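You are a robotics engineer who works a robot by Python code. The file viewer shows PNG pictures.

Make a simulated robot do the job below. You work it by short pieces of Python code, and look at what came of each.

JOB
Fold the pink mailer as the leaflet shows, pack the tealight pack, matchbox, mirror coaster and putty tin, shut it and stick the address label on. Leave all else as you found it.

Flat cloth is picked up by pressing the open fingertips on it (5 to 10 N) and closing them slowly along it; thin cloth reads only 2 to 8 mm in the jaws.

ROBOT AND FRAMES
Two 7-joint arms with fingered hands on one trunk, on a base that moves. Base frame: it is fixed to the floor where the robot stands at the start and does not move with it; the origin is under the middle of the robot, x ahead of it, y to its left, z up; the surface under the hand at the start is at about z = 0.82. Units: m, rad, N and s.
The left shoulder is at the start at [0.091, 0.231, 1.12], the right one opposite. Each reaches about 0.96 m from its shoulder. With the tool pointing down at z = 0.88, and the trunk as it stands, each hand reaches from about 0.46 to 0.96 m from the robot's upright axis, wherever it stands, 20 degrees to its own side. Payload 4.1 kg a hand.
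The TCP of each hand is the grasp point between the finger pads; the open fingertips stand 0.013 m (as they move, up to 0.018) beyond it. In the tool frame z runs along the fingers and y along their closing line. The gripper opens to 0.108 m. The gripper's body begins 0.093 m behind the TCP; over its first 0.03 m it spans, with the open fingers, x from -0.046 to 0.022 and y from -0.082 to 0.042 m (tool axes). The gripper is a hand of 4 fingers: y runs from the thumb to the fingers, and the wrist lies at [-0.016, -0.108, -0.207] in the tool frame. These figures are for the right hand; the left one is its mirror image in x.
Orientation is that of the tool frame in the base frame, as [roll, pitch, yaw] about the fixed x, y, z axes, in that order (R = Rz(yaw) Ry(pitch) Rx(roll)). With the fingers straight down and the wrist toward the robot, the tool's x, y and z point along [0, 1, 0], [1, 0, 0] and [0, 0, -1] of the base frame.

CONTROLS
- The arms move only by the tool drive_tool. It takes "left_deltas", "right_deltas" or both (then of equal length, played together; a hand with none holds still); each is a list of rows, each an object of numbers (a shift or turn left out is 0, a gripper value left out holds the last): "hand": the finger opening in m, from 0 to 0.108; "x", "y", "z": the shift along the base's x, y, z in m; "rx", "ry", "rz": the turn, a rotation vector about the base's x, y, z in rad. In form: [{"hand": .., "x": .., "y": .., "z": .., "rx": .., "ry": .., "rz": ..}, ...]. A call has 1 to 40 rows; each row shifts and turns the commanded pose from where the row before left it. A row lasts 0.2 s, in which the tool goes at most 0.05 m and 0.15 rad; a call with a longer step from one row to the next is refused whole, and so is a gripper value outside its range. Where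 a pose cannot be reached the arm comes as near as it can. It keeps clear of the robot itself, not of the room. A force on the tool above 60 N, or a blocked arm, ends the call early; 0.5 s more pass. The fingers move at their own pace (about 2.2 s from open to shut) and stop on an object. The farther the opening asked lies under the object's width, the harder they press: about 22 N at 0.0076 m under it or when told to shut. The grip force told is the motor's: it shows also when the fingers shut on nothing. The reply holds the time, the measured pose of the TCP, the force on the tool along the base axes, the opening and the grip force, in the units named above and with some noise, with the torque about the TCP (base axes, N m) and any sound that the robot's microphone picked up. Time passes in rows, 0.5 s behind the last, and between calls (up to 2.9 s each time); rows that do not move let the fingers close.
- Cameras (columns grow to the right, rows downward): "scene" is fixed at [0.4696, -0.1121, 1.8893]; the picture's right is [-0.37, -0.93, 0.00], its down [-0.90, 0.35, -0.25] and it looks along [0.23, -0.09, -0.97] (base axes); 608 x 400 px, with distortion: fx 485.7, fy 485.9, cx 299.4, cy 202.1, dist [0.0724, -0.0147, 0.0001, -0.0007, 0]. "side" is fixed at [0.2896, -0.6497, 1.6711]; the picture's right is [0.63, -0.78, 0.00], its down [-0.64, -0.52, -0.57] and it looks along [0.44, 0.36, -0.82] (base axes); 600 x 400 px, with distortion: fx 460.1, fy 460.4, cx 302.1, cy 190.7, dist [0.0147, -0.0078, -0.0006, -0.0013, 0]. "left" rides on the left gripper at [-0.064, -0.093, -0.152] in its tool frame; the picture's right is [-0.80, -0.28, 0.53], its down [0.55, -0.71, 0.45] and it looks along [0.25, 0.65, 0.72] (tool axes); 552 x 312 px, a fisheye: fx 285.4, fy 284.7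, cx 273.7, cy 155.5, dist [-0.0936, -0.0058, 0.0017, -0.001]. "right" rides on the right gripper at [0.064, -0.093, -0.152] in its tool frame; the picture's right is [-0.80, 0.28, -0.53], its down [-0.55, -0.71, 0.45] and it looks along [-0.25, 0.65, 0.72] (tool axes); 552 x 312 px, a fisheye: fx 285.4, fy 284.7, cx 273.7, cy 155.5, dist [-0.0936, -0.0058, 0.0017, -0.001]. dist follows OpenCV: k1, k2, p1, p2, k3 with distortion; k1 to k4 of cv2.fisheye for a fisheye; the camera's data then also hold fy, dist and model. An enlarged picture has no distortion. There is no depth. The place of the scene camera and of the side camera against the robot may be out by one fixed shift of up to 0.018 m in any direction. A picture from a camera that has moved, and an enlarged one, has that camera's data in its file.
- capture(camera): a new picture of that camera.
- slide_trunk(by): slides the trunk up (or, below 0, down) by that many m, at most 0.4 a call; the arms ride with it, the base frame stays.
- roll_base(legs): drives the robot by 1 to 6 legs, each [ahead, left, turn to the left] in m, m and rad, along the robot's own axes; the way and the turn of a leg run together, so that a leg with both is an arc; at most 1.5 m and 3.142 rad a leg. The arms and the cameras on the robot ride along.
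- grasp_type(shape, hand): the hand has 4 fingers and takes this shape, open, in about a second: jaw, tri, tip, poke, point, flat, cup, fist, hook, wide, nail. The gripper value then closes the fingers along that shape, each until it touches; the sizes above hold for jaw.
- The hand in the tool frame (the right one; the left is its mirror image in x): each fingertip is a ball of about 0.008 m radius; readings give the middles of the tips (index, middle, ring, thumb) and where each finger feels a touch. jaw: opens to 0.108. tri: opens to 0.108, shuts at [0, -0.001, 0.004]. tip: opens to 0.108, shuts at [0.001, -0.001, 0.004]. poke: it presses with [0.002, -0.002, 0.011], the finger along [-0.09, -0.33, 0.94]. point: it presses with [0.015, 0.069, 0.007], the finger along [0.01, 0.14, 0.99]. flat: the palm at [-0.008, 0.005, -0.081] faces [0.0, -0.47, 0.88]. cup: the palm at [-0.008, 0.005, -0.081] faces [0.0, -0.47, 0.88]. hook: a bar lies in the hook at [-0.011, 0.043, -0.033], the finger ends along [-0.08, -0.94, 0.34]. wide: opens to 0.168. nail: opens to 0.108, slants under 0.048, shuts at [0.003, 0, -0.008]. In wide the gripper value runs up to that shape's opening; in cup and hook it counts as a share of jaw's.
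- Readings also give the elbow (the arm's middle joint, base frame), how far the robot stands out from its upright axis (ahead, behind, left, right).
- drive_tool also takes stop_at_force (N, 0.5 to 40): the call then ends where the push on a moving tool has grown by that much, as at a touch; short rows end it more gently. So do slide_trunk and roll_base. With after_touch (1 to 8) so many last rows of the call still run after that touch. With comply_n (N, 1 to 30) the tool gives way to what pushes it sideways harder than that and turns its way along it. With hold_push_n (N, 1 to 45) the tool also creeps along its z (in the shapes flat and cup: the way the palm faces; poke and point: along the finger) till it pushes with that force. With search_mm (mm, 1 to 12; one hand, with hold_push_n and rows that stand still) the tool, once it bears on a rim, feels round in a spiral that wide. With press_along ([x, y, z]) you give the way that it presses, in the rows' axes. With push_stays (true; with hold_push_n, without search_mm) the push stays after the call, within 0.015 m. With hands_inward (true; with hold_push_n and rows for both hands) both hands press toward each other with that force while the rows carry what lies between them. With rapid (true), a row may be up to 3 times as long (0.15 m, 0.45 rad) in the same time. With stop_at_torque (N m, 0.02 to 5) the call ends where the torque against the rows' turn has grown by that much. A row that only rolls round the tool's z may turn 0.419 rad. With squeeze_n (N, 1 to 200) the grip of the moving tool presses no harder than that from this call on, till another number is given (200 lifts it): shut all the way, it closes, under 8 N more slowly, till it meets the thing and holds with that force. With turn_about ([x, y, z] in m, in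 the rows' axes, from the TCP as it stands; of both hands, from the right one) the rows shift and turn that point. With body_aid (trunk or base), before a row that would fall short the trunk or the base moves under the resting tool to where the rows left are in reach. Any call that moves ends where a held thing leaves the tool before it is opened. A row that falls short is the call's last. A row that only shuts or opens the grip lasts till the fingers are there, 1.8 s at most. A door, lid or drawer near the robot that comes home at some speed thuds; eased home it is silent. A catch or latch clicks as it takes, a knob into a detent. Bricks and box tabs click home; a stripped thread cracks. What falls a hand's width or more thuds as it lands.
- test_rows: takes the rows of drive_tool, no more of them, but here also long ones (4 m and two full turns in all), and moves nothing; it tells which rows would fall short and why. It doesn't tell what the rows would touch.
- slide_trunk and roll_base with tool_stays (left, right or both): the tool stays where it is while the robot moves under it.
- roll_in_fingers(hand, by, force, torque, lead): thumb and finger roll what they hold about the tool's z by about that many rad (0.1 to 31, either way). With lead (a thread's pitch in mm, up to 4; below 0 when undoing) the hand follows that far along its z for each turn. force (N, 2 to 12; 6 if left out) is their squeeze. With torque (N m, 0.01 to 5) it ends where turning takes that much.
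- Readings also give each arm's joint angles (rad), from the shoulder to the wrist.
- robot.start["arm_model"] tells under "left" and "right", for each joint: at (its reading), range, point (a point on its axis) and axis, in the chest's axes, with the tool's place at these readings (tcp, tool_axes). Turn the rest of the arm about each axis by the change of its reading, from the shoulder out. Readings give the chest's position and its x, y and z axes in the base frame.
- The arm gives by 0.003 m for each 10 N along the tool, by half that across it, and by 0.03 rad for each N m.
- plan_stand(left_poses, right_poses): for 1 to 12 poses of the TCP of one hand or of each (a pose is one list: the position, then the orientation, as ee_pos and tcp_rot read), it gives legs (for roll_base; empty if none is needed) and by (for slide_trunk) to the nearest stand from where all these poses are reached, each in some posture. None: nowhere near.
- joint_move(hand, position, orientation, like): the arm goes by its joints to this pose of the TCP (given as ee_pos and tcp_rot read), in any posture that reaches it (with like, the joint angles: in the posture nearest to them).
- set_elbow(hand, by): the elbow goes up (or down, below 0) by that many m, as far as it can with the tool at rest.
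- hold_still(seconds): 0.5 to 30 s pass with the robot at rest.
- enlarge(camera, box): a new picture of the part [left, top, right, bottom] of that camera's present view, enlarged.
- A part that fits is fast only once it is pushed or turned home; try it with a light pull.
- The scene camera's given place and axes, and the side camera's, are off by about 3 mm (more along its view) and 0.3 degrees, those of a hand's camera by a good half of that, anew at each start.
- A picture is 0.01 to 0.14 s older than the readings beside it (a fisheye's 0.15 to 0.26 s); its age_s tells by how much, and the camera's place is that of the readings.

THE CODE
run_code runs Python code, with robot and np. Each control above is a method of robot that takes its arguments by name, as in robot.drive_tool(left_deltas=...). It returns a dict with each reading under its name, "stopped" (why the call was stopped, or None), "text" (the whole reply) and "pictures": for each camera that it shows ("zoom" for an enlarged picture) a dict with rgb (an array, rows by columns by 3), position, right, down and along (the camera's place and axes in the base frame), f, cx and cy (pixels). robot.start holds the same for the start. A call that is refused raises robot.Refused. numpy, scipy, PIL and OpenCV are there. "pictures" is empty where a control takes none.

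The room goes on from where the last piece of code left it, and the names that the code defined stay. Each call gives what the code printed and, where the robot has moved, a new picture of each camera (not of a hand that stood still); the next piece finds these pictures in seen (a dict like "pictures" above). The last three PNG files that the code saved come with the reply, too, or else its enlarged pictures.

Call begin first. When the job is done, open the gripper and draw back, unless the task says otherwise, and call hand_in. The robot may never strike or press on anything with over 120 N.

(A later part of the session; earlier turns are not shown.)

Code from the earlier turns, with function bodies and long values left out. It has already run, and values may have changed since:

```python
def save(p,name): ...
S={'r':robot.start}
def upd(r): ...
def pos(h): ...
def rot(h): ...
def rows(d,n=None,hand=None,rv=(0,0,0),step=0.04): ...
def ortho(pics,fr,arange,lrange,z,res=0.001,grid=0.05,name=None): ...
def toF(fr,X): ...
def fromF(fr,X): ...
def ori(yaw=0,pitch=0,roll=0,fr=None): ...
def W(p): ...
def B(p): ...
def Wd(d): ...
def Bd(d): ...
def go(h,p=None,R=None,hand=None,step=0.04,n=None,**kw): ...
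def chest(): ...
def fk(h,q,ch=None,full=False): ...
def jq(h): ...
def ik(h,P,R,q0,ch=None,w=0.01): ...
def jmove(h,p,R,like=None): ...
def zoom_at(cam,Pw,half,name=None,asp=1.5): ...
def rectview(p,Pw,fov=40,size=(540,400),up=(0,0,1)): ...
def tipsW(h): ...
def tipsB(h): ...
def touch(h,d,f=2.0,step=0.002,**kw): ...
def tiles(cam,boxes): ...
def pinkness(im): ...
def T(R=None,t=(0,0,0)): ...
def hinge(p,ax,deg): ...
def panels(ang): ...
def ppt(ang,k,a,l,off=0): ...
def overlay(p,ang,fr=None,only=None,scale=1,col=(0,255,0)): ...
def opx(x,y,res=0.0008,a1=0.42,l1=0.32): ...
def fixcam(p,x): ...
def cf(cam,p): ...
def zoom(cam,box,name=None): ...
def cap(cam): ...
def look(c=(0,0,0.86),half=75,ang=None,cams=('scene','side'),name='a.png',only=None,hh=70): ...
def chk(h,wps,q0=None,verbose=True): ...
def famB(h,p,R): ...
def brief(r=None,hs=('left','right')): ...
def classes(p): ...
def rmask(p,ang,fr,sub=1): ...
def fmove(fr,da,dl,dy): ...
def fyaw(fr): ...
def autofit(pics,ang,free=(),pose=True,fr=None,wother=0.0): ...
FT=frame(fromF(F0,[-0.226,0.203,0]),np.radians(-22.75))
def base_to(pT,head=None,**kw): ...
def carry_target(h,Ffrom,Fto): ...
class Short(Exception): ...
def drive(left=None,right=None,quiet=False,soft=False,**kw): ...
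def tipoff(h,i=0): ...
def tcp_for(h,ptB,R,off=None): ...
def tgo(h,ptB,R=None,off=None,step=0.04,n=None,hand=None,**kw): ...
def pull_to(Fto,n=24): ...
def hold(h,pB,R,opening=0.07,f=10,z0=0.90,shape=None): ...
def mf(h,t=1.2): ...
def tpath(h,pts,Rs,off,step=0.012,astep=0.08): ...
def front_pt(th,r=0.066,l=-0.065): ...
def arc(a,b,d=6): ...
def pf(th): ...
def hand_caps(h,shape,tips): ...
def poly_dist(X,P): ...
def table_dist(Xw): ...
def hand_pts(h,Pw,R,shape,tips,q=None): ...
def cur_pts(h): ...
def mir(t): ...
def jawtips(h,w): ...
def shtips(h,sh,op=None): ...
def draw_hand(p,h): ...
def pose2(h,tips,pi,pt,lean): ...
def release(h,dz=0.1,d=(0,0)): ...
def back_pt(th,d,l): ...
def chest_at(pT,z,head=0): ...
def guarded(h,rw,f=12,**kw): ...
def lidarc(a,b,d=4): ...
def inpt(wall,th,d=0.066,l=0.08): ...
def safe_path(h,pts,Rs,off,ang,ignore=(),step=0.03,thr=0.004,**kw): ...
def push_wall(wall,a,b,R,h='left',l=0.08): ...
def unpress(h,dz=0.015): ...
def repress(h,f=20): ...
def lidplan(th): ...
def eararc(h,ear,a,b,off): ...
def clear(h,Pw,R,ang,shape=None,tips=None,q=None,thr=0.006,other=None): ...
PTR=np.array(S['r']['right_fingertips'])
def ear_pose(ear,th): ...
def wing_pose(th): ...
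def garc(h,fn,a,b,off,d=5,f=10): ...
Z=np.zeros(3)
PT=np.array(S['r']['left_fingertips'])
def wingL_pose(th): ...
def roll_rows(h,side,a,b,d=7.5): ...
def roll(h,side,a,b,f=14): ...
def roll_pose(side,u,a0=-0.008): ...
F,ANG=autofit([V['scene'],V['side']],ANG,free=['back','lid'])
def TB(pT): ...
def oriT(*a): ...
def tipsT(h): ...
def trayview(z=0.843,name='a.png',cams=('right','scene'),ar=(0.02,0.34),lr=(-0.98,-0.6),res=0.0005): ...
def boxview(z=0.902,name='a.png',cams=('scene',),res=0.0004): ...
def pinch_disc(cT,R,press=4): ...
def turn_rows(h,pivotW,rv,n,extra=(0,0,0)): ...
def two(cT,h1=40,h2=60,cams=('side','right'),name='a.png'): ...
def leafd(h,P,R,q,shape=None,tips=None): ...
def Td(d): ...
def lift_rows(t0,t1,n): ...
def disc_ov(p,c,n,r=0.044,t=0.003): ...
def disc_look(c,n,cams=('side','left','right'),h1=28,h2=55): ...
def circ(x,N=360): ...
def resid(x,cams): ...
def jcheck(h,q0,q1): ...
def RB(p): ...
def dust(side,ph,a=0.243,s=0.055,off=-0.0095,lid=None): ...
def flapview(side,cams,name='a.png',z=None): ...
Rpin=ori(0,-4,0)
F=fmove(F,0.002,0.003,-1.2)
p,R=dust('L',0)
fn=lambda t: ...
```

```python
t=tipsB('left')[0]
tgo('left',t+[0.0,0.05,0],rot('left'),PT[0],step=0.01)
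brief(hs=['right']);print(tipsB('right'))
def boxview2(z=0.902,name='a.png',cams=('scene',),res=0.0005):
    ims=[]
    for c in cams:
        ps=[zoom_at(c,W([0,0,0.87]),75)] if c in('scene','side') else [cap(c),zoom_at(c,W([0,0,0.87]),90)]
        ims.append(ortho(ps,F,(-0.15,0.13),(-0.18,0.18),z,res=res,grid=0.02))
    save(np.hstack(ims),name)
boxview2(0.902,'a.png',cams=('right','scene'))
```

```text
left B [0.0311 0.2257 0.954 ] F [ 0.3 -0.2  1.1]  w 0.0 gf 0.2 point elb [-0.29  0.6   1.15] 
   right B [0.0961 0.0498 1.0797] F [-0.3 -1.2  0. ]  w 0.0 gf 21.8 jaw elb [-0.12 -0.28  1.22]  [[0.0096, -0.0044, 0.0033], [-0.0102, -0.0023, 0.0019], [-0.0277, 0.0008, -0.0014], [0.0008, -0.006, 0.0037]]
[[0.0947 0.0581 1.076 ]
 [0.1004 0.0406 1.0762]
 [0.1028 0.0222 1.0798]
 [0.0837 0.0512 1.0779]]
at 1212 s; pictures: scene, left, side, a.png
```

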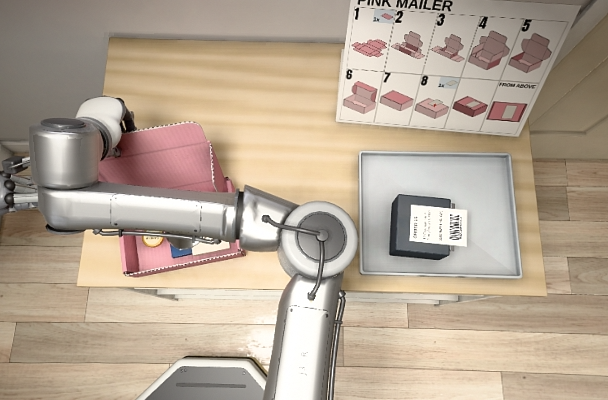

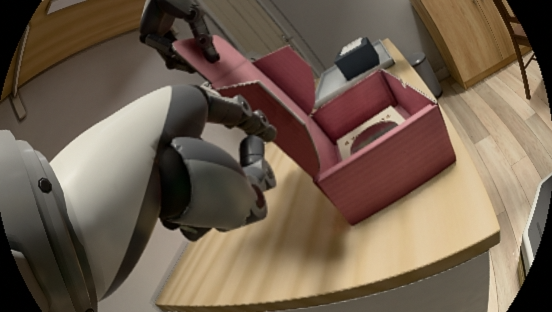

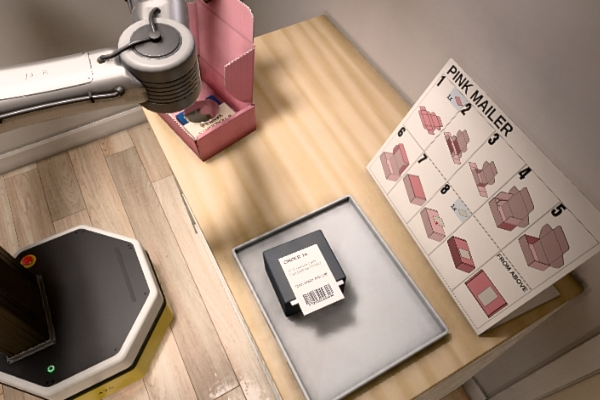

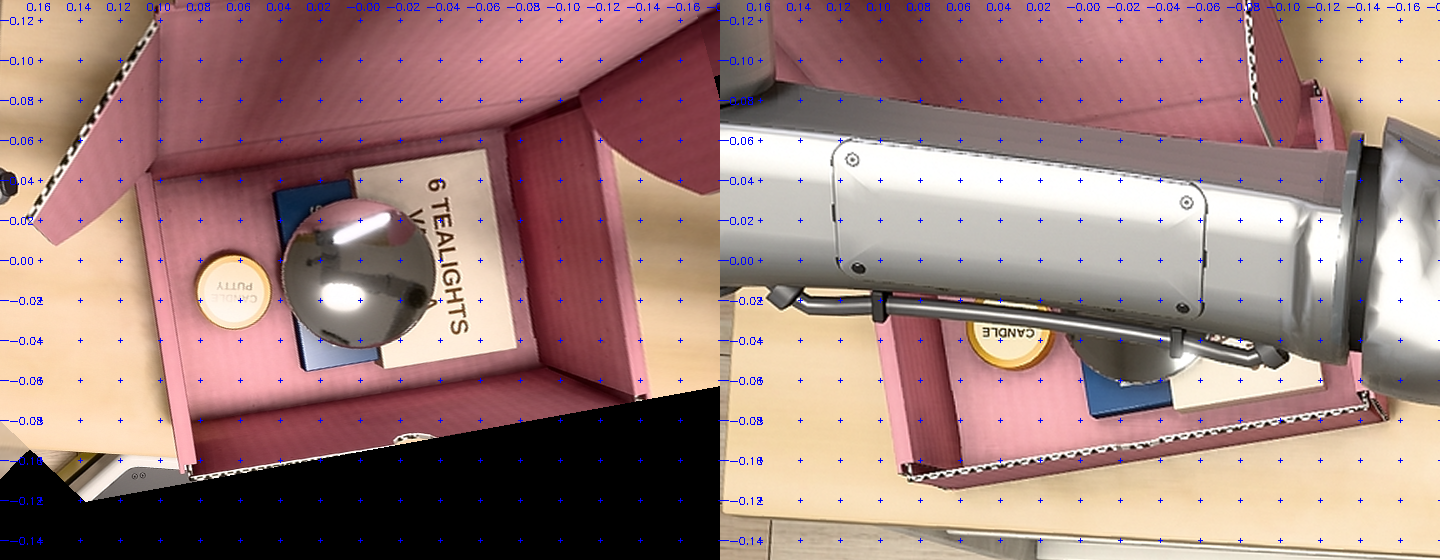

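```python
F=fmove(F,-0.011,-0.018,8.9)
print(toF(FT,W([0,0,0])),fyaw(F)-fyaw(FT));print(tipsB('right'))
drive(right=rows(Wd([-0.012,0,0]),n=4),quiet=True)
r=drive(right=[{'x':0.}]*8,hold_push_n=8,push_stays=True,press_along=[0,0,-1.])
t=tipsB('right');print(t)
Ap=(t[3][0]+0.0068)
ANG['lid']=float(3-np.degrees(np.arcsin((Ap-0.0821)/0.178)));ANG['duL']=40;print(ANG['lid'])
look([0.06,0.10,0.98],80,ang=ANG,cams=('left','right'),only=['lid','tuck','duL','duR','ridL','front'],hh=70)
```

```text
[ 0.1186 -0.2269  0.    ] 12.300000000000004
[[0.1162 0.0588 1.076 ]
 [0.1191 0.0407 1.0762]
 [0.1186 0.0221 1.0798]
 [0.1043 0.0537 1.0779]]
   right B [0.102  0.05   1.0791] F [0.4 1.5 8.4] [0.5 0.5 7.2] w 0.0 gf 22.2 jaw elb [-0.15 -0.25  1.22]  [[0.0076, -0.0041, 0.0037], [-0.0107, -0.0001, 0.0024], [-0.027, 0.0018, -0.0012], [0.0007, -0.0063, 0.003]]
[[0.1034 0.0575 1.0745]
 [0.1043 0.0394 1.0751]
 [0.1045 0.0226 1.0802]
 [0.0911 0.0518 1.0761]]
-2.0769587901325988
at 1215 s; pictures: scene, right, side, a.png
```

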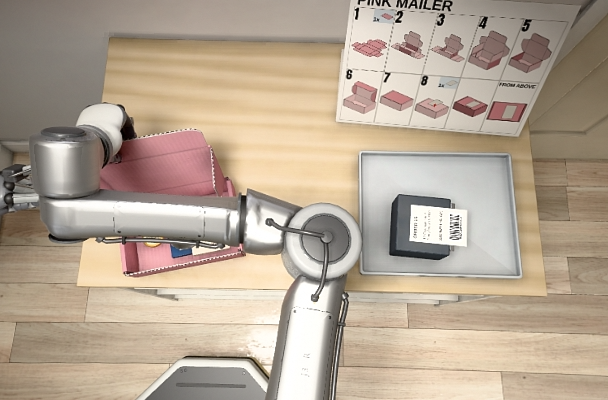

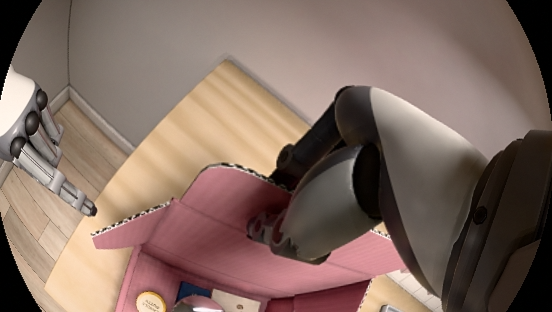

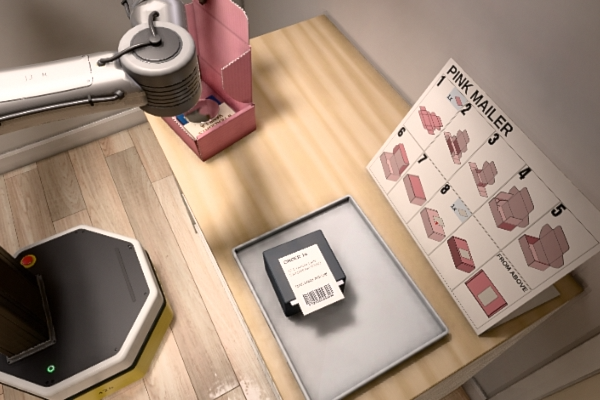

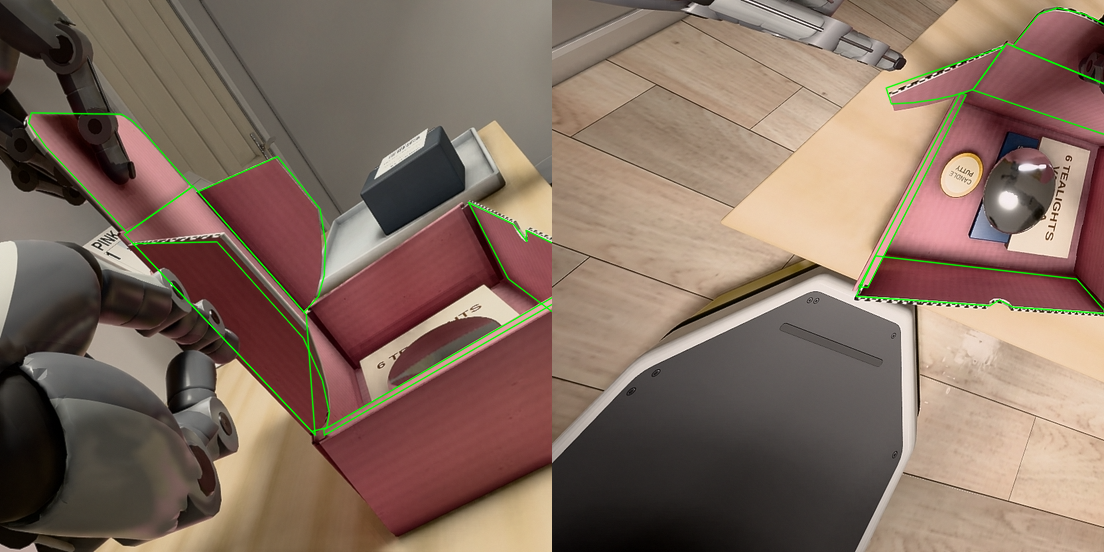

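```python
ANG['duL']=42
p,R=fn(28)
safe_path('left',[p],[R],PT[0],ANG,step=0.012,thr=0.0,quiet=True)
garc('left',fn,28,70,PT[0],d=5,f=10)
brief(hs=['right'])
garc('left',fn,70,100,PT[0],d=5,f=10)
brief(hs=['right'])
look([0.06,0.10,0.98],80,ang={**ANG,'duL':100},cams=('left','right'),only=['lid','tuck','duL','duR','ridL','front'],hh=70)
```

```text
70 [ 1.13  0.91 -0.46] [0.0393 0.1362 0.9893] [0.0415 0.1357 0.9898]
   right B [0.1031 0.0504 1.0802] F [-0.1  1.1  7.1] [0.3 0.3 7.6] w 0.0 gf 21.6 jaw elb [-0.15 -0.25  1.22]  [[0.0077, -0.0037, 0.0045], [-0.01, -0.0005, 0.0018], [-0.0275, 0.001, -0.0006], [0.0011, -0.0057, 0.0029]]
100 [0.57 2.12 0.16] [0.0359 0.1067 0.9923] [0.0342 0.1078 0.9905]
   right B [0.1016 0.0498 1.0784] F [ 1.  -1.4  8.1] [ 0.6 -1.6  8.1] w 0.0002 gf 21.4 jaw elb [-0.15 -0.25  1.22]  [[0.0097, -0.004, 0.0041], [-0.0101, -0.0013, 0.0023], [-0.0274, 0.0015, -0.0009], [0.0003, -0.0061, 0.0019]]
at 1222 s; pictures: scene, left, side, a.png
```

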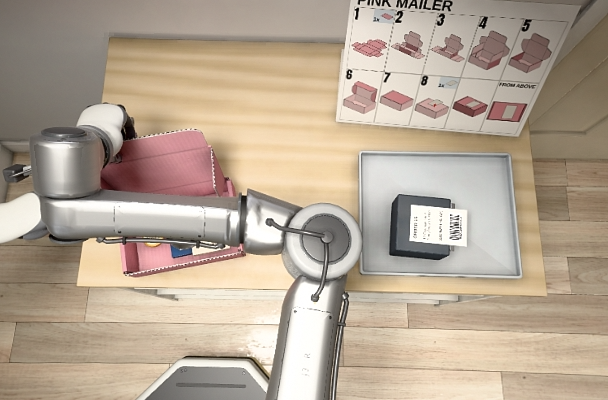

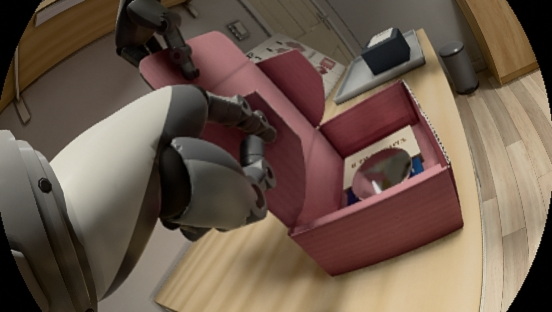

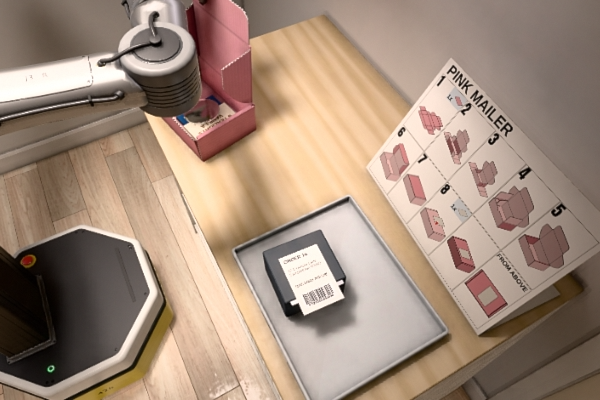

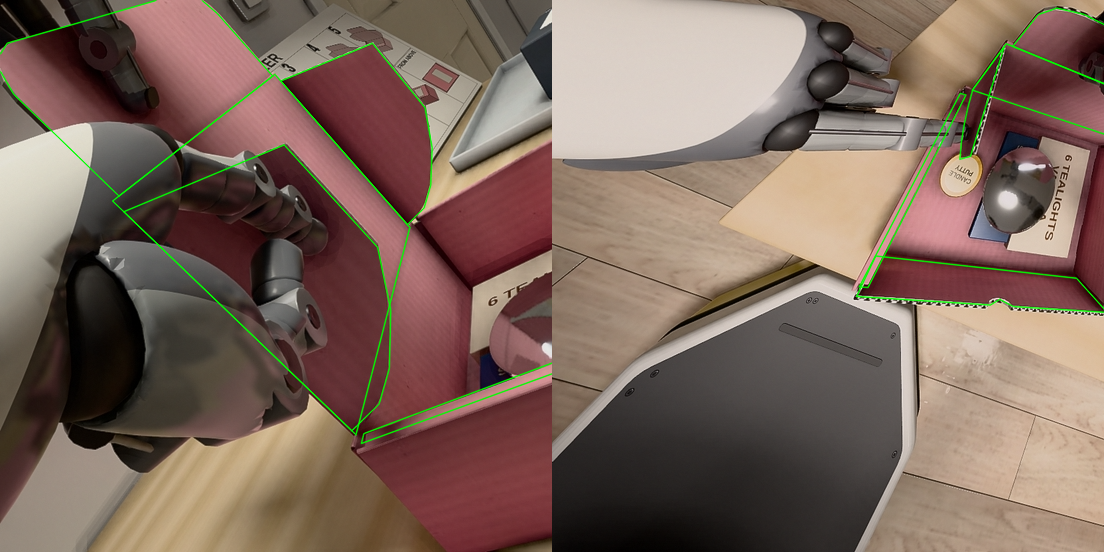

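```python
garc('left',fn,100,134,PT[0],d=5,f=10)
pl=[fn(t) for t in arc(134,70,10)]
drive(left=tpath('left',[p for p,_ in pl],[R for _,R in pl],PT[0],step=0.012),quiet=True)
upd(robot.hold_still(seconds=4))
flapview('L',('right','left'))
```

```text
134 [-1.    1.5   0.24] [0.0426 0.075  0.9906] [0.0438 0.0766 0.9896]
at 1230 s; pictures: scene, left, side, a.png
```

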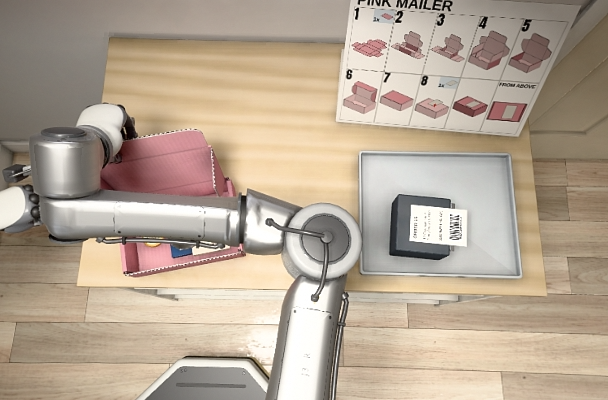

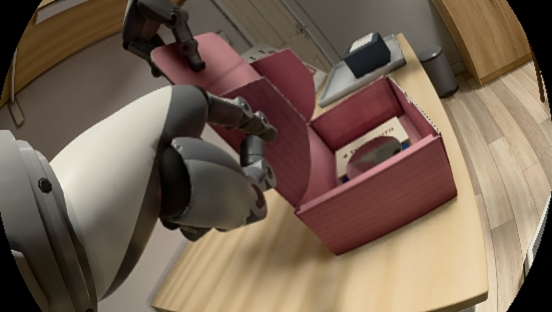

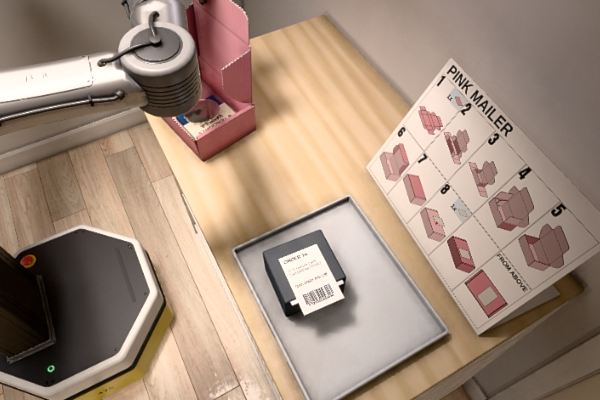

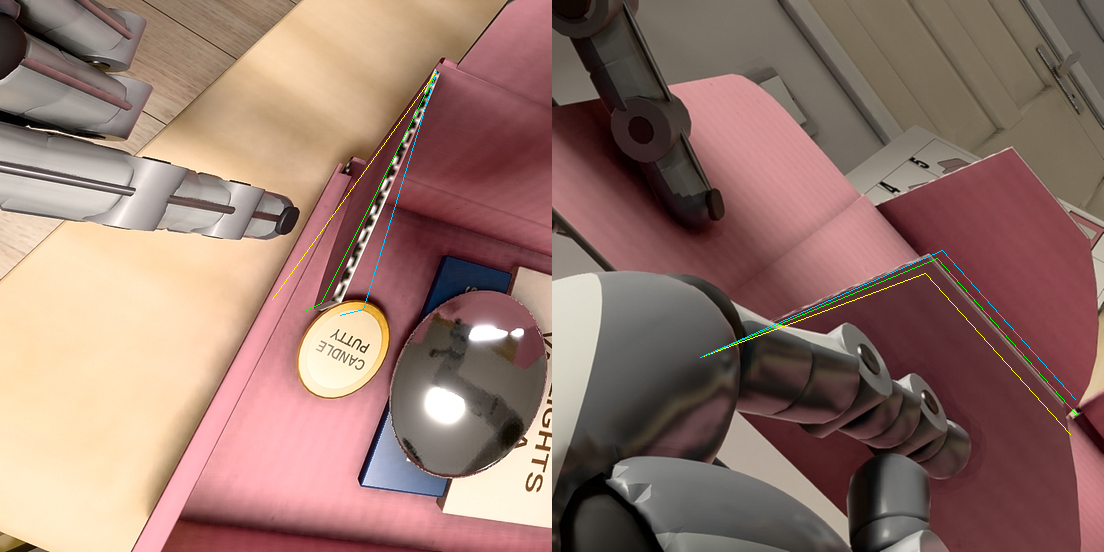

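```python
garc('left',fn,70,137,PT[0],d=6,f=10)
pl=[fn(t) for t in arc(137,70,10)]
drive(left=tpath('left',[p for p,_ in pl],[R for _,R in pl],PT[0],step=0.012),quiet=True)
ANG['duL']=96
safe_path('left',[[0.03,0.20,0.99],[-0.0,0.27,1.03]],[ori(-75,25),ori(-65,10)],PT[0],ANG,step=0.04,quiet=True)
drive(right=rows(Wd([0,0,0.003]),n=2),quiet=True,soft=True)
drive(right=[{'hand':0.05}]+[{'x':0.}]*2,quiet=True,soft=True)
drive(right=rows(Wd([-0.003,0,0.08]),n=4),quiet=True)
safe_path('right',[[0.03,-0.18,1.17],[-0.03,-0.33,1.08]],[ori(10),ori(30,5)],Z,ANG,step=0.04,thr=0.008,quiet=True)
upd(robot.grasp_type(shape='point',hand='right'))
base_to((-0.58,-0.215),0)
boxview2(0.902,'a.png',cams=('scene','side'))
```

```text
137 [-1.07  1.31 -0.22] [0.0441 0.0758 0.9912] [0.0455 0.0743 0.9895]
   left B [-0.1551  0.3644  1.0186] F [-0.4  0.8 -0.1]  w 0.0 gf 0.1 point elb [-0.43  0.73  1.32] 
   right B [-0.1625 -0.2998  1.0806] F [-0.2  0.2 -0.2]  w 0.1039 gf 0.0 point elb [-0.6  -0.47  1.24] 
base in table frame [-0.5835 -0.2118  0.    ] 0.3473502103848105
at 1249 s; pictures: scene, right, left, side, a.png
```

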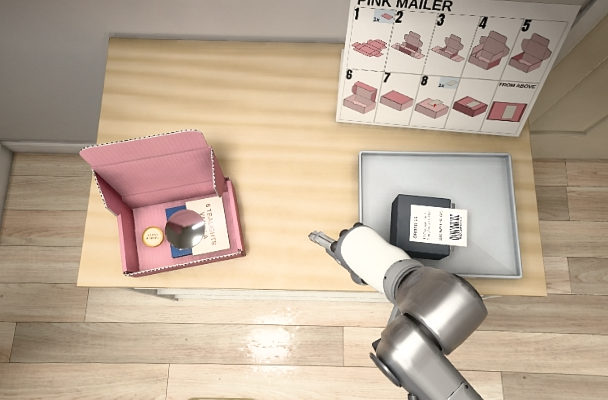

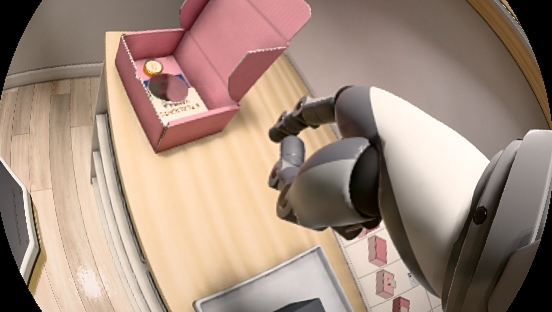

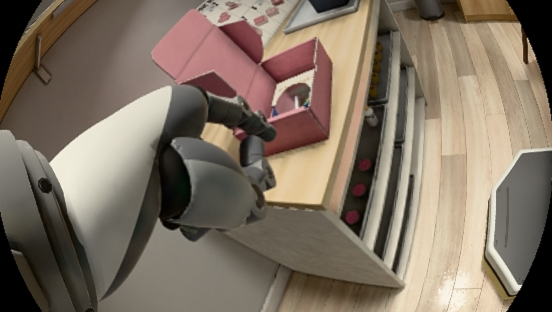

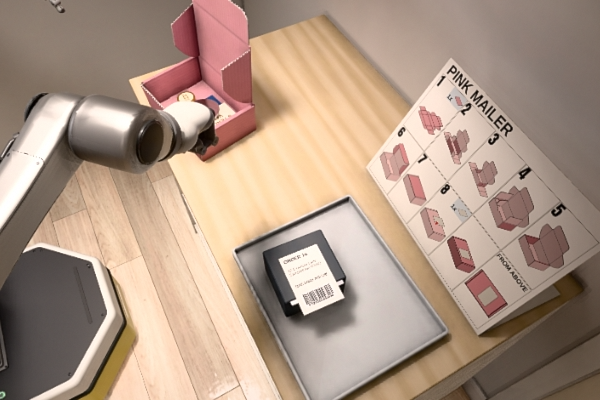

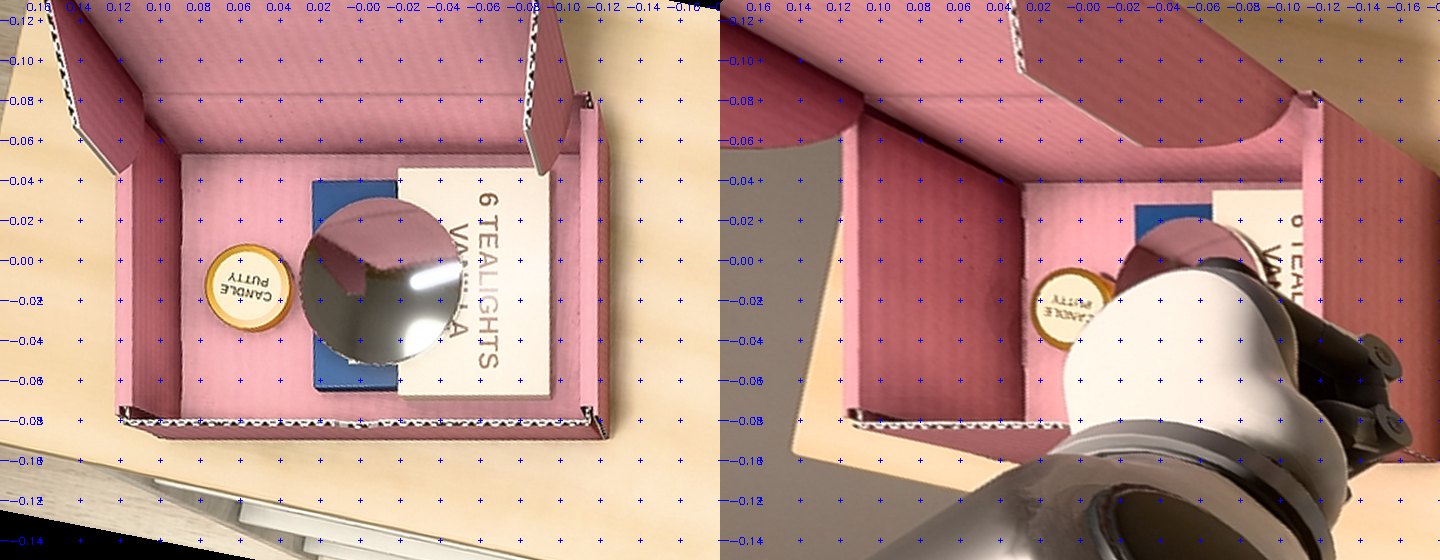

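```python
Rl_=ori(-45,10);Rr_=ori(25,10)
chk('left',[(B(tcp_for('left',[-0.10,0.09,0.855],Rl_,PT[0])),Rl_)]);chk('right',[(B(tcp_for('right',[-0.10,-0.09,0.855],Rr_,PTR[0])),Rr_)])
safe_path('left',[[-0.125,0.13,0.96],[-0.105,0.09,0.857]],[Rl_,Rl_],PT[0],ANG,step=0.03,quiet=True)
safe_path('right',[[-0.125,-0.13,0.96],[-0.105,-0.09,0.857]],[Rr_,Rr_],PTR[0],ANG,step=0.03,quiet=True)
Fn=fmove(FT,0.165,-0.232,0)
def both_to(pl,pr,n):
    rl=rows(tcp_for('left',pl,rot('left'),PT[0])-pos('left'),n=n);rr=rows(tcp_for('right',pr,rot('right'),PTR[0])-pos('right'),n=n)
    return drive(left=rl,right=rr,stop_at_force=7)
both_to([-0.091,0.09,0.857],[-0.093,-0.09,0.857],3)
both_to(B(fromF(Fn,[-0.089,0.09,0.857])),B(fromF(Fn,[-0.089,-0.09,0.857])),14)
F=Fn
boxview2(0.902,'a.png',cams=('scene','right'))
```

```text
left [-0.1361  0.1467  0.8431] q [ 0.63  0.89 -1.21  2.19  0.19 -0.97  1.04] err 0.000 margin 0.33 elbow [-0.3   0.59  1.03]
right [-0.1547 -0.1316  0.8432] q [ 0.64  1.08 -1.17  2.08  0.41 -0.67  0.85] err 0.000 margin 0.43 elbow [-0.54 -0.42  1.09]
   left B [-0.1271  0.1453  0.8455] F [ 0.3 -0.1  0. ]  w 0.0 gf 0.1 point elb [-0.28  0.59  1.06] 
   right B [-0.1495 -0.1313  0.8454] F [0.3 0.5 0. ]  w 0.1039 gf 0.0 point elb [-0.56 -0.4   1.02] 
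   left B [-0.0593  0.1501  0.8467] F [-0.4  0.   0.6]  w 0.0 gf 0.1 point elb [-0.26  0.58  1.08]  [[-0.0115, 0.0748, 0.006], -, -, -]
   right B [-0.1138 -0.126   0.8459] F [ 0.5 -0.9 -0.2]  w 0.0001 gf 0.1 point elb [-0.52 -0.38  1.02]  [[0.0107, 0.075, 0.0061], -, -, -]
at 1260 s; pictures: scene, right, left, side, a.png
```

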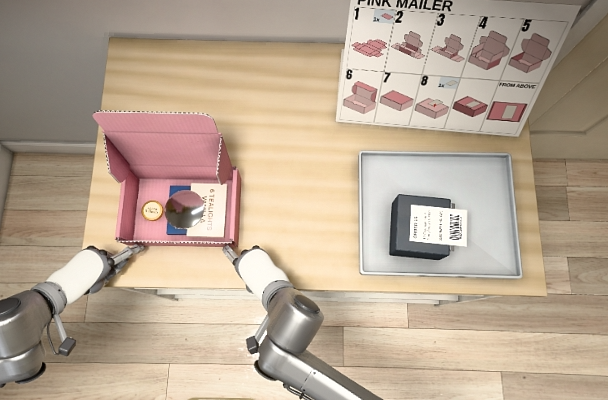

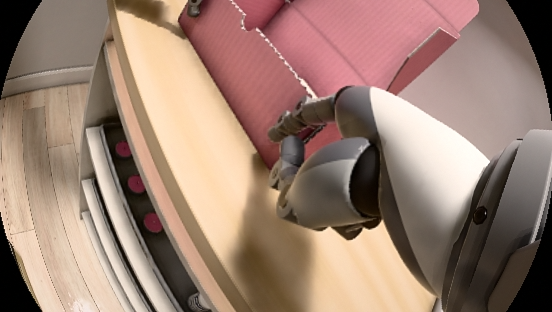

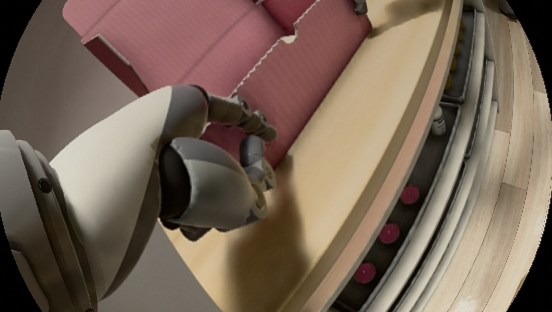

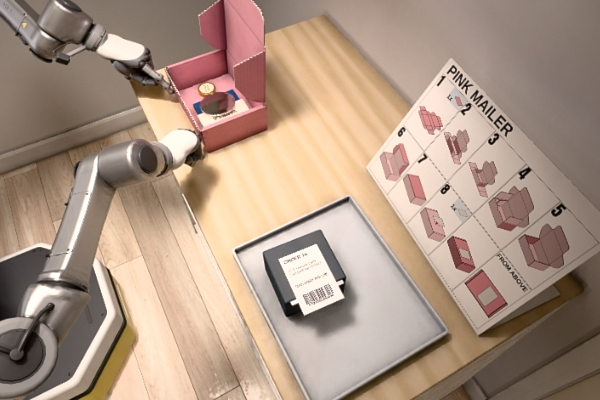

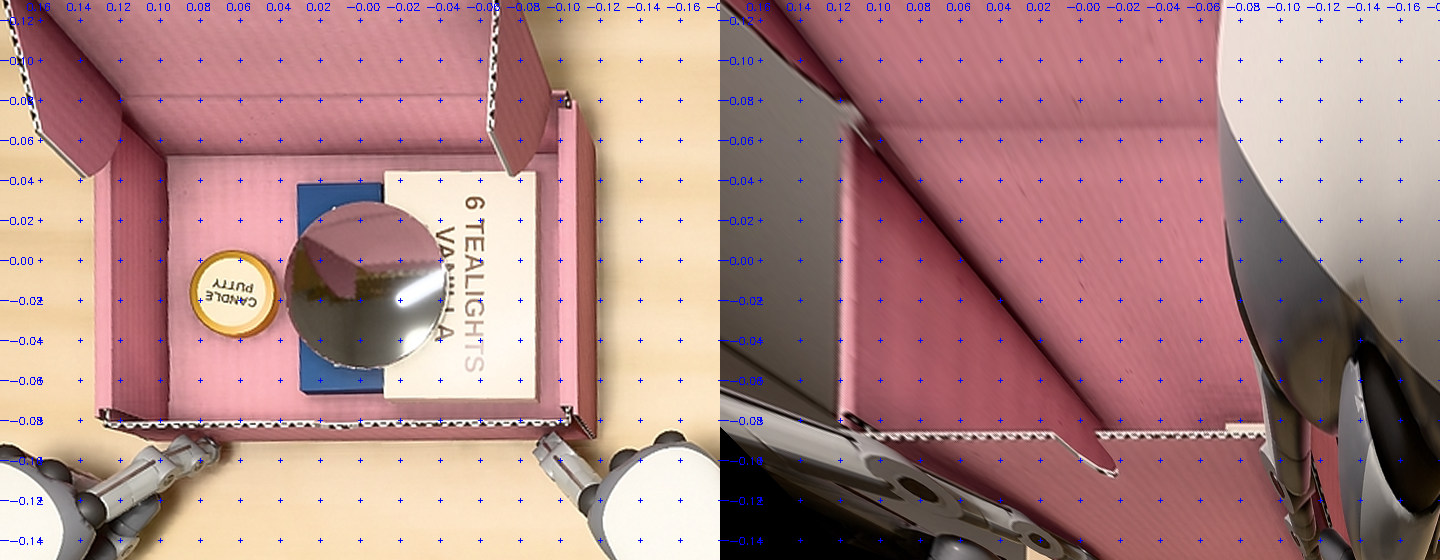

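```python
F=fmove(F,0.0,0.011,0.2);ANG['lid']=0.0
rl=tpath('left',[[-0.105,0.085,0.857],[-0.13,0.13,0.97],[-0.14,0.30,1.03]],[rot('left')]*3,PT[0],step=0.035)
rr=tpath('right',[[-0.105,-0.10,0.857],[-0.13,-0.14,0.97],[-0.16,-0.24,1.08]],[rot('right')]*3,PTR[0],step=0.035)
drive(left=rl,right=rr,quiet=True)
x,y,th=S['r']['robot x, y, heading']
r=upd(robot.roll_base(legs=[[0,0,float(np.radians(fyaw(FT)-22)-th)]]));
print(toF(FT,pos('left')),toF(FT,pos('right')))
base_to((-0.47,-0.14))
print(B(pos('left')),B(pos('right')),jq('left'),jq('right'))
```

```text
[ 0.0626 -0.1125  1.0168] [-0.1926 -0.6979  1.0677]
   left B [0.0176 0.1811 1.0173] F [0.4 0.4 0.7]  w 0.0 gf 0.1 point elb [-0.24  0.58  1.29] 
   right B [-0.2408 -0.4031  1.0669] F [ 0.3 -0.7 -0.1]  w 0.0001 gf 0.1 point elb [-0.71 -0.55  1.24] 
base in table frame [-0.4692 -0.1421  0.    ] -22.05529957923038
[0.0176 0.1811 1.0173] [-0.2408 -0.4031  1.0669] [ 0.958  1.71  -1.232  2.297  1.063 -0.438  0.6  ] [ 0.536  1.587 -0.497  2.368  1.309 -0.766  0.428]
at 1267 s; pictures: scene, right, left, side
```

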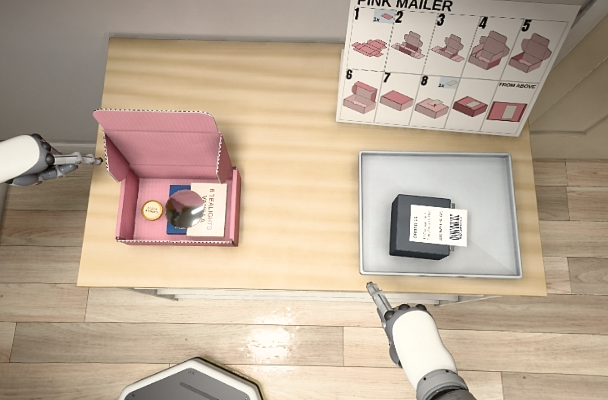

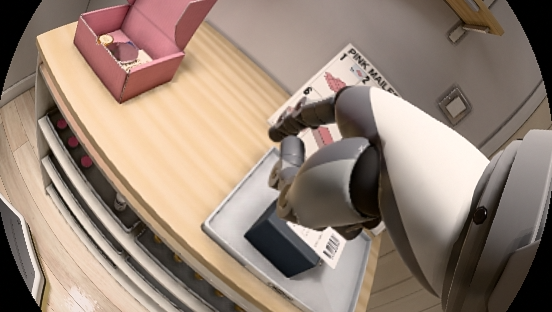

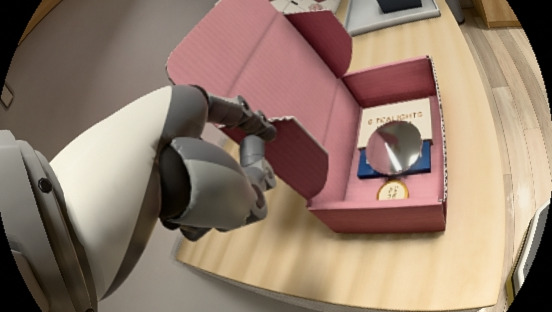

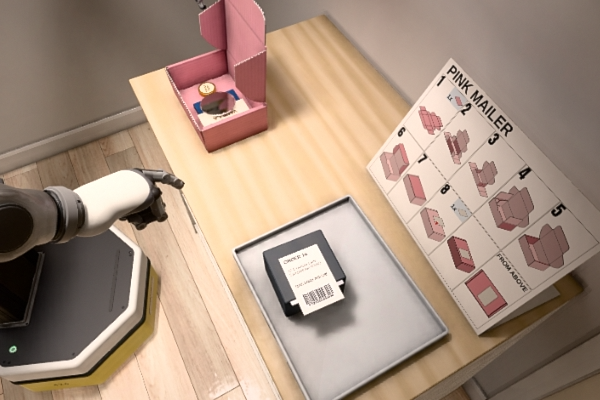

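```python
print(tipsB('left')[0])
drive(left=rows(Wd([0.0,0.09,0.0]),n=3),quiet=True)
boxview2(0.902,'b.png',cams=('left','scene'))
look([0.03,0.0,0.97],90,ang=ANG,cams=('left','scene'),only=['lid','tuck','duL','duR','ridL','ridR','front'],hh=90)
```

```text
[0.0425 0.1172 1.0289]
at 1269 s; pictures: scene, left, side, b.png, a.png
```

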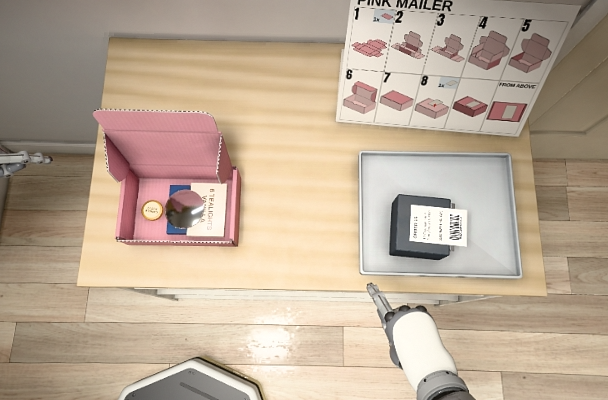

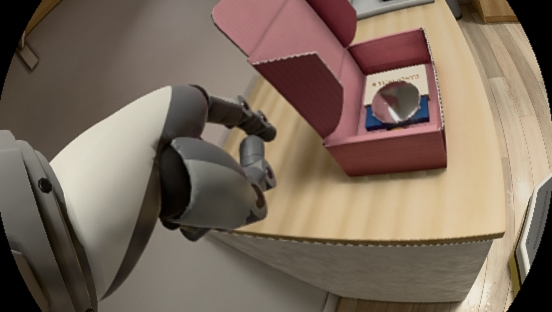

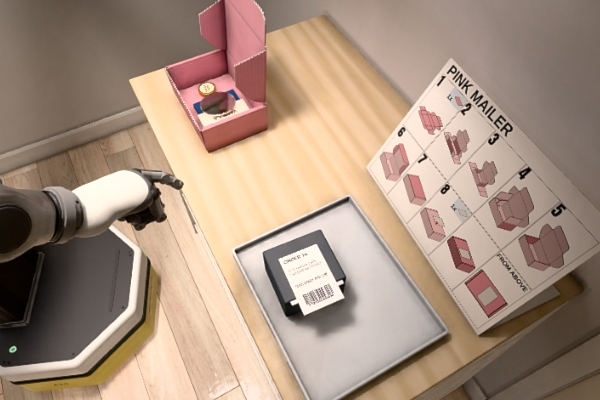

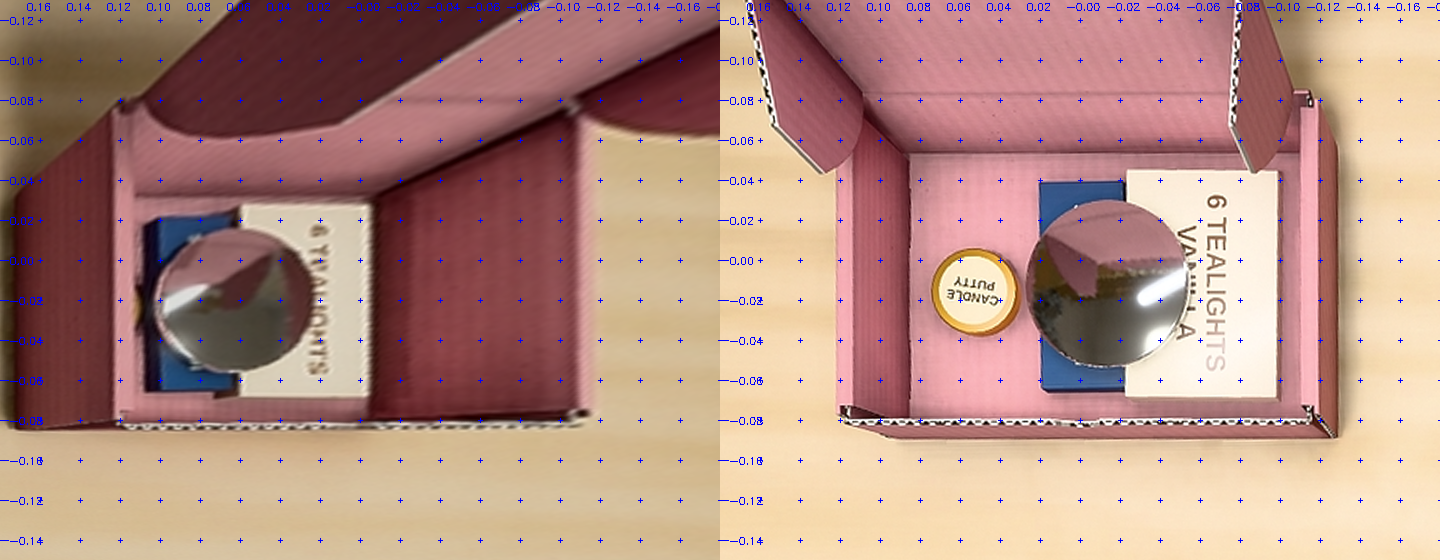

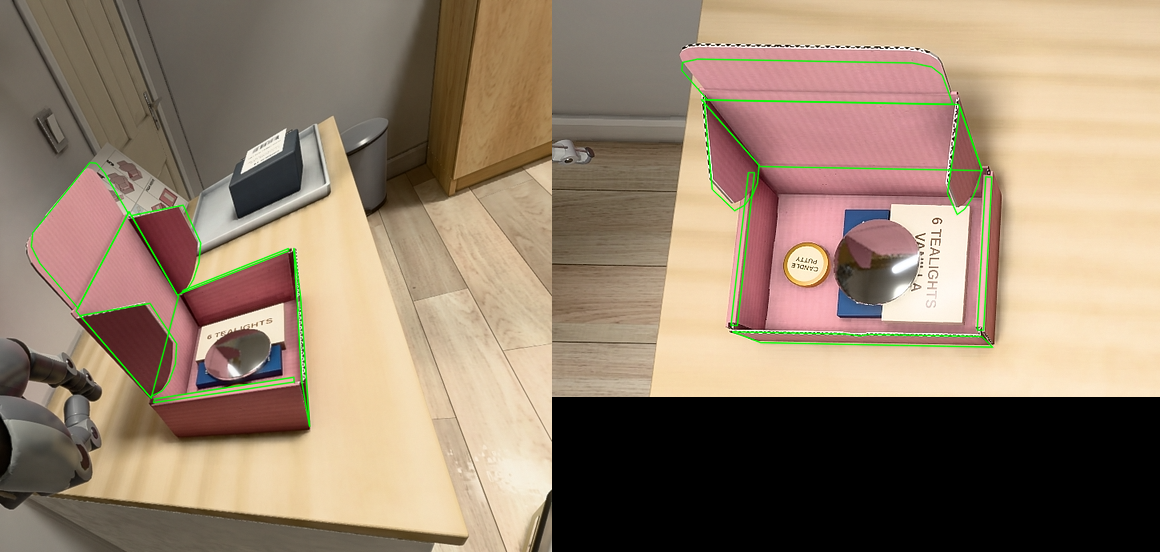

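```python
F=fmove(F,-0.002,0.002,0);ANG['lid']=-2.0;ANG['tuck']=-1.0;ANG['duR']=96;ANG['duL']=95
upd(robot.grasp_type(shape='tri',hand='right'));drive(right=[{'hand':0.045}],quiet=True)
offP=np.array([0.0,-0.003,0.0035]);SP=0.061
def tk(ph,s=None):
    lid=np.interp(ph,[0,4,45,92],[9,10,4,0])
    A_={**ANG,'lid':lid,'tuck':ph}
    pit=lid-3+ph-np.interp(ph,[0,30,92],[-5,0,14])
    return ppt(A_,'tuck',0.306+(s or SP),0,0),ori(0,pit,0),A_
q=famB('right',[0.10,0,1.17],ori(0,-4))
tp=np.array([[0.009,0.004,0.004],[-0.009,0.004,0.004],[-0.027,-0.008,-0.06],[0,-0.010,0.003]])
for ph in (0,20,40,60,75,92):
    p,R,A_=tk(ph);P=tcp_for('right',p,R,offP);q,e,m=ik('right',P,R,q,w=0.05)
    print(ph,p.round(3),q.round(2),round(e,4),round(m,2),B(fk('right',q,full=True)[2][3]).round(2),clear('right',P,R,A_,shape='tri',tips=tp,q=q,thr=0.012))
chk('right',[([-0.15,-0.25,1.14],ori(0)),([0.0,-0.08,1.18],ori(0)),([0.10,0,1.17],ori(0,-4))])
```

```text
famB right [ 1.89  0.24 -1.38  1.17  1.41 -1.21  1.  ] 0.0 0.65
0 [0.06  0.    1.109] [ 1.7   0.39 -1.43  1.66  0.87 -1.18  1.44] 0.0002 0.79 [-0.28 -0.3   1.3 ] {'f0/tuck': -4, 'f1/tuck': -4, 'thumb/tuck': -4}
20 [0.044 0.    1.104] [ 1.51  0.4  -1.39  1.83  0.4  -1.3   1.56] 0.0003 0.69 [-0.28 -0.33  1.23] {'f0/tuck': -4, 'f1/tuck': -4, 'thumb/tuck': -4}
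40 [0.037 0.    1.094] [ 1.16  0.28 -1.19  1.84 -0.08 -1.35  1.35] 0.0004 0.66 [-0.31 -0.31  1.09] {'f0/tuck': -4, 'f1/tuck': -4, 'thumb/tuck': -4}
60 [0.03 0.   1.08] [ 0.92  0.2  -1.13  1.79 -0.52 -1.18  1.32] 0.0003 0.6 [-0.35 -0.29  1.  ] {'f0/tuck': -4, 'f1/tuck': -4, 'thumb/tuck': -4}
75 [0.028 0.    1.066] [ 0.81  0.19 -1.14  1.69 -0.85 -1.03  1.48] 0.0002 0.59 [-0.38 -0.28  0.97] {'f0/tuck': -4, 'f1/tuck': -4, 'thumb/tuck': -4}
92 [0.029 0.    1.05 ] [ 0.75  0.18 -1.14  1.53 -1.26 -0.95  1.8 ] 0.0003 0.59 [-0.4  -0.28  0.95] {'f0/tuck': -4, 'f1/tuck': -4, 'thumb/tuck': -4}
right [-0.15 -0.25  1.14] q [ 1.58  1.21 -1.29  2.33  1.21 -1.18  1.2 ] err 0.001 margin 0.18 elbow [-0.5  -0.51  1.34]
right [ 0.   -0.08  1.18] q [ 1.86  0.65 -1.42  1.8   1.3  -1.2   1.27] err 0.000 margin 0.71 elbow [-0.33 -0.36  1.38]
right [0.1  0.   1.17] q [ 1.89  0.24 -1.38  1.17  1.41 -1.21  1.  ] err 0.000 margin 0.65 elbow [-0.27 -0.22  1.35]
at 1272 s; pictures: scene, right, side
```

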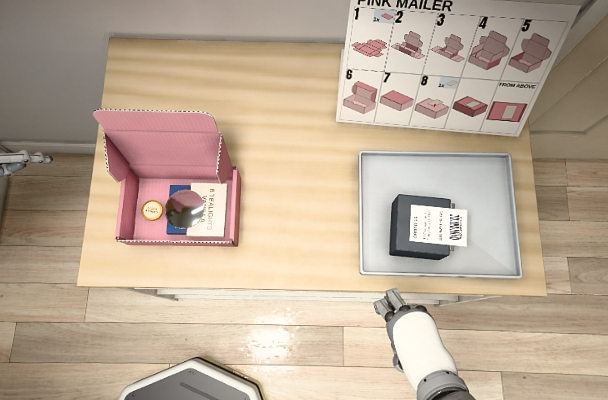

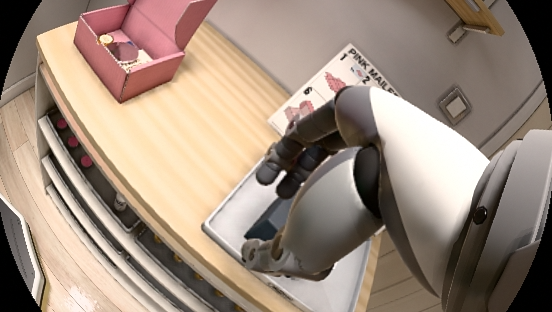

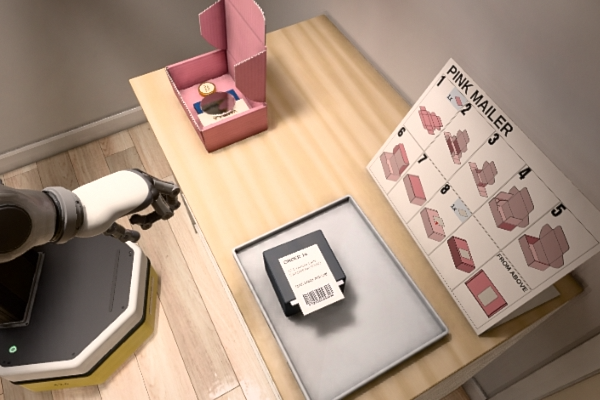

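```python
Rpin=ori(0,-3,0)
pp=ppt(ANG,'tuck',0.306+SP,0,0);print(pp)
safe_path('right',[[-0.15,-0.25,1.14],[0.0,-0.08,1.18],pp+[0.002,0,0.05]],[ori(0),ori(0),Rpin],offP,ANG,step=0.04,thr=0.008,quiet=True)
print(jq('right'))
go('left',[0.02,0.30,1.06],ori(-85,25),quiet=True)
look([0.08,0.0,1.06],60,ang=ANG,cams=('left','right'),only=['lid','tuck'],hh=60)
```

```text
[0.1015 0.     1.109 ]
[ 1.695  0.147 -1.047  1.138  1.075 -1.424  0.92 ]
at 1278 s; pictures: scene, right, left, side, a.png
```

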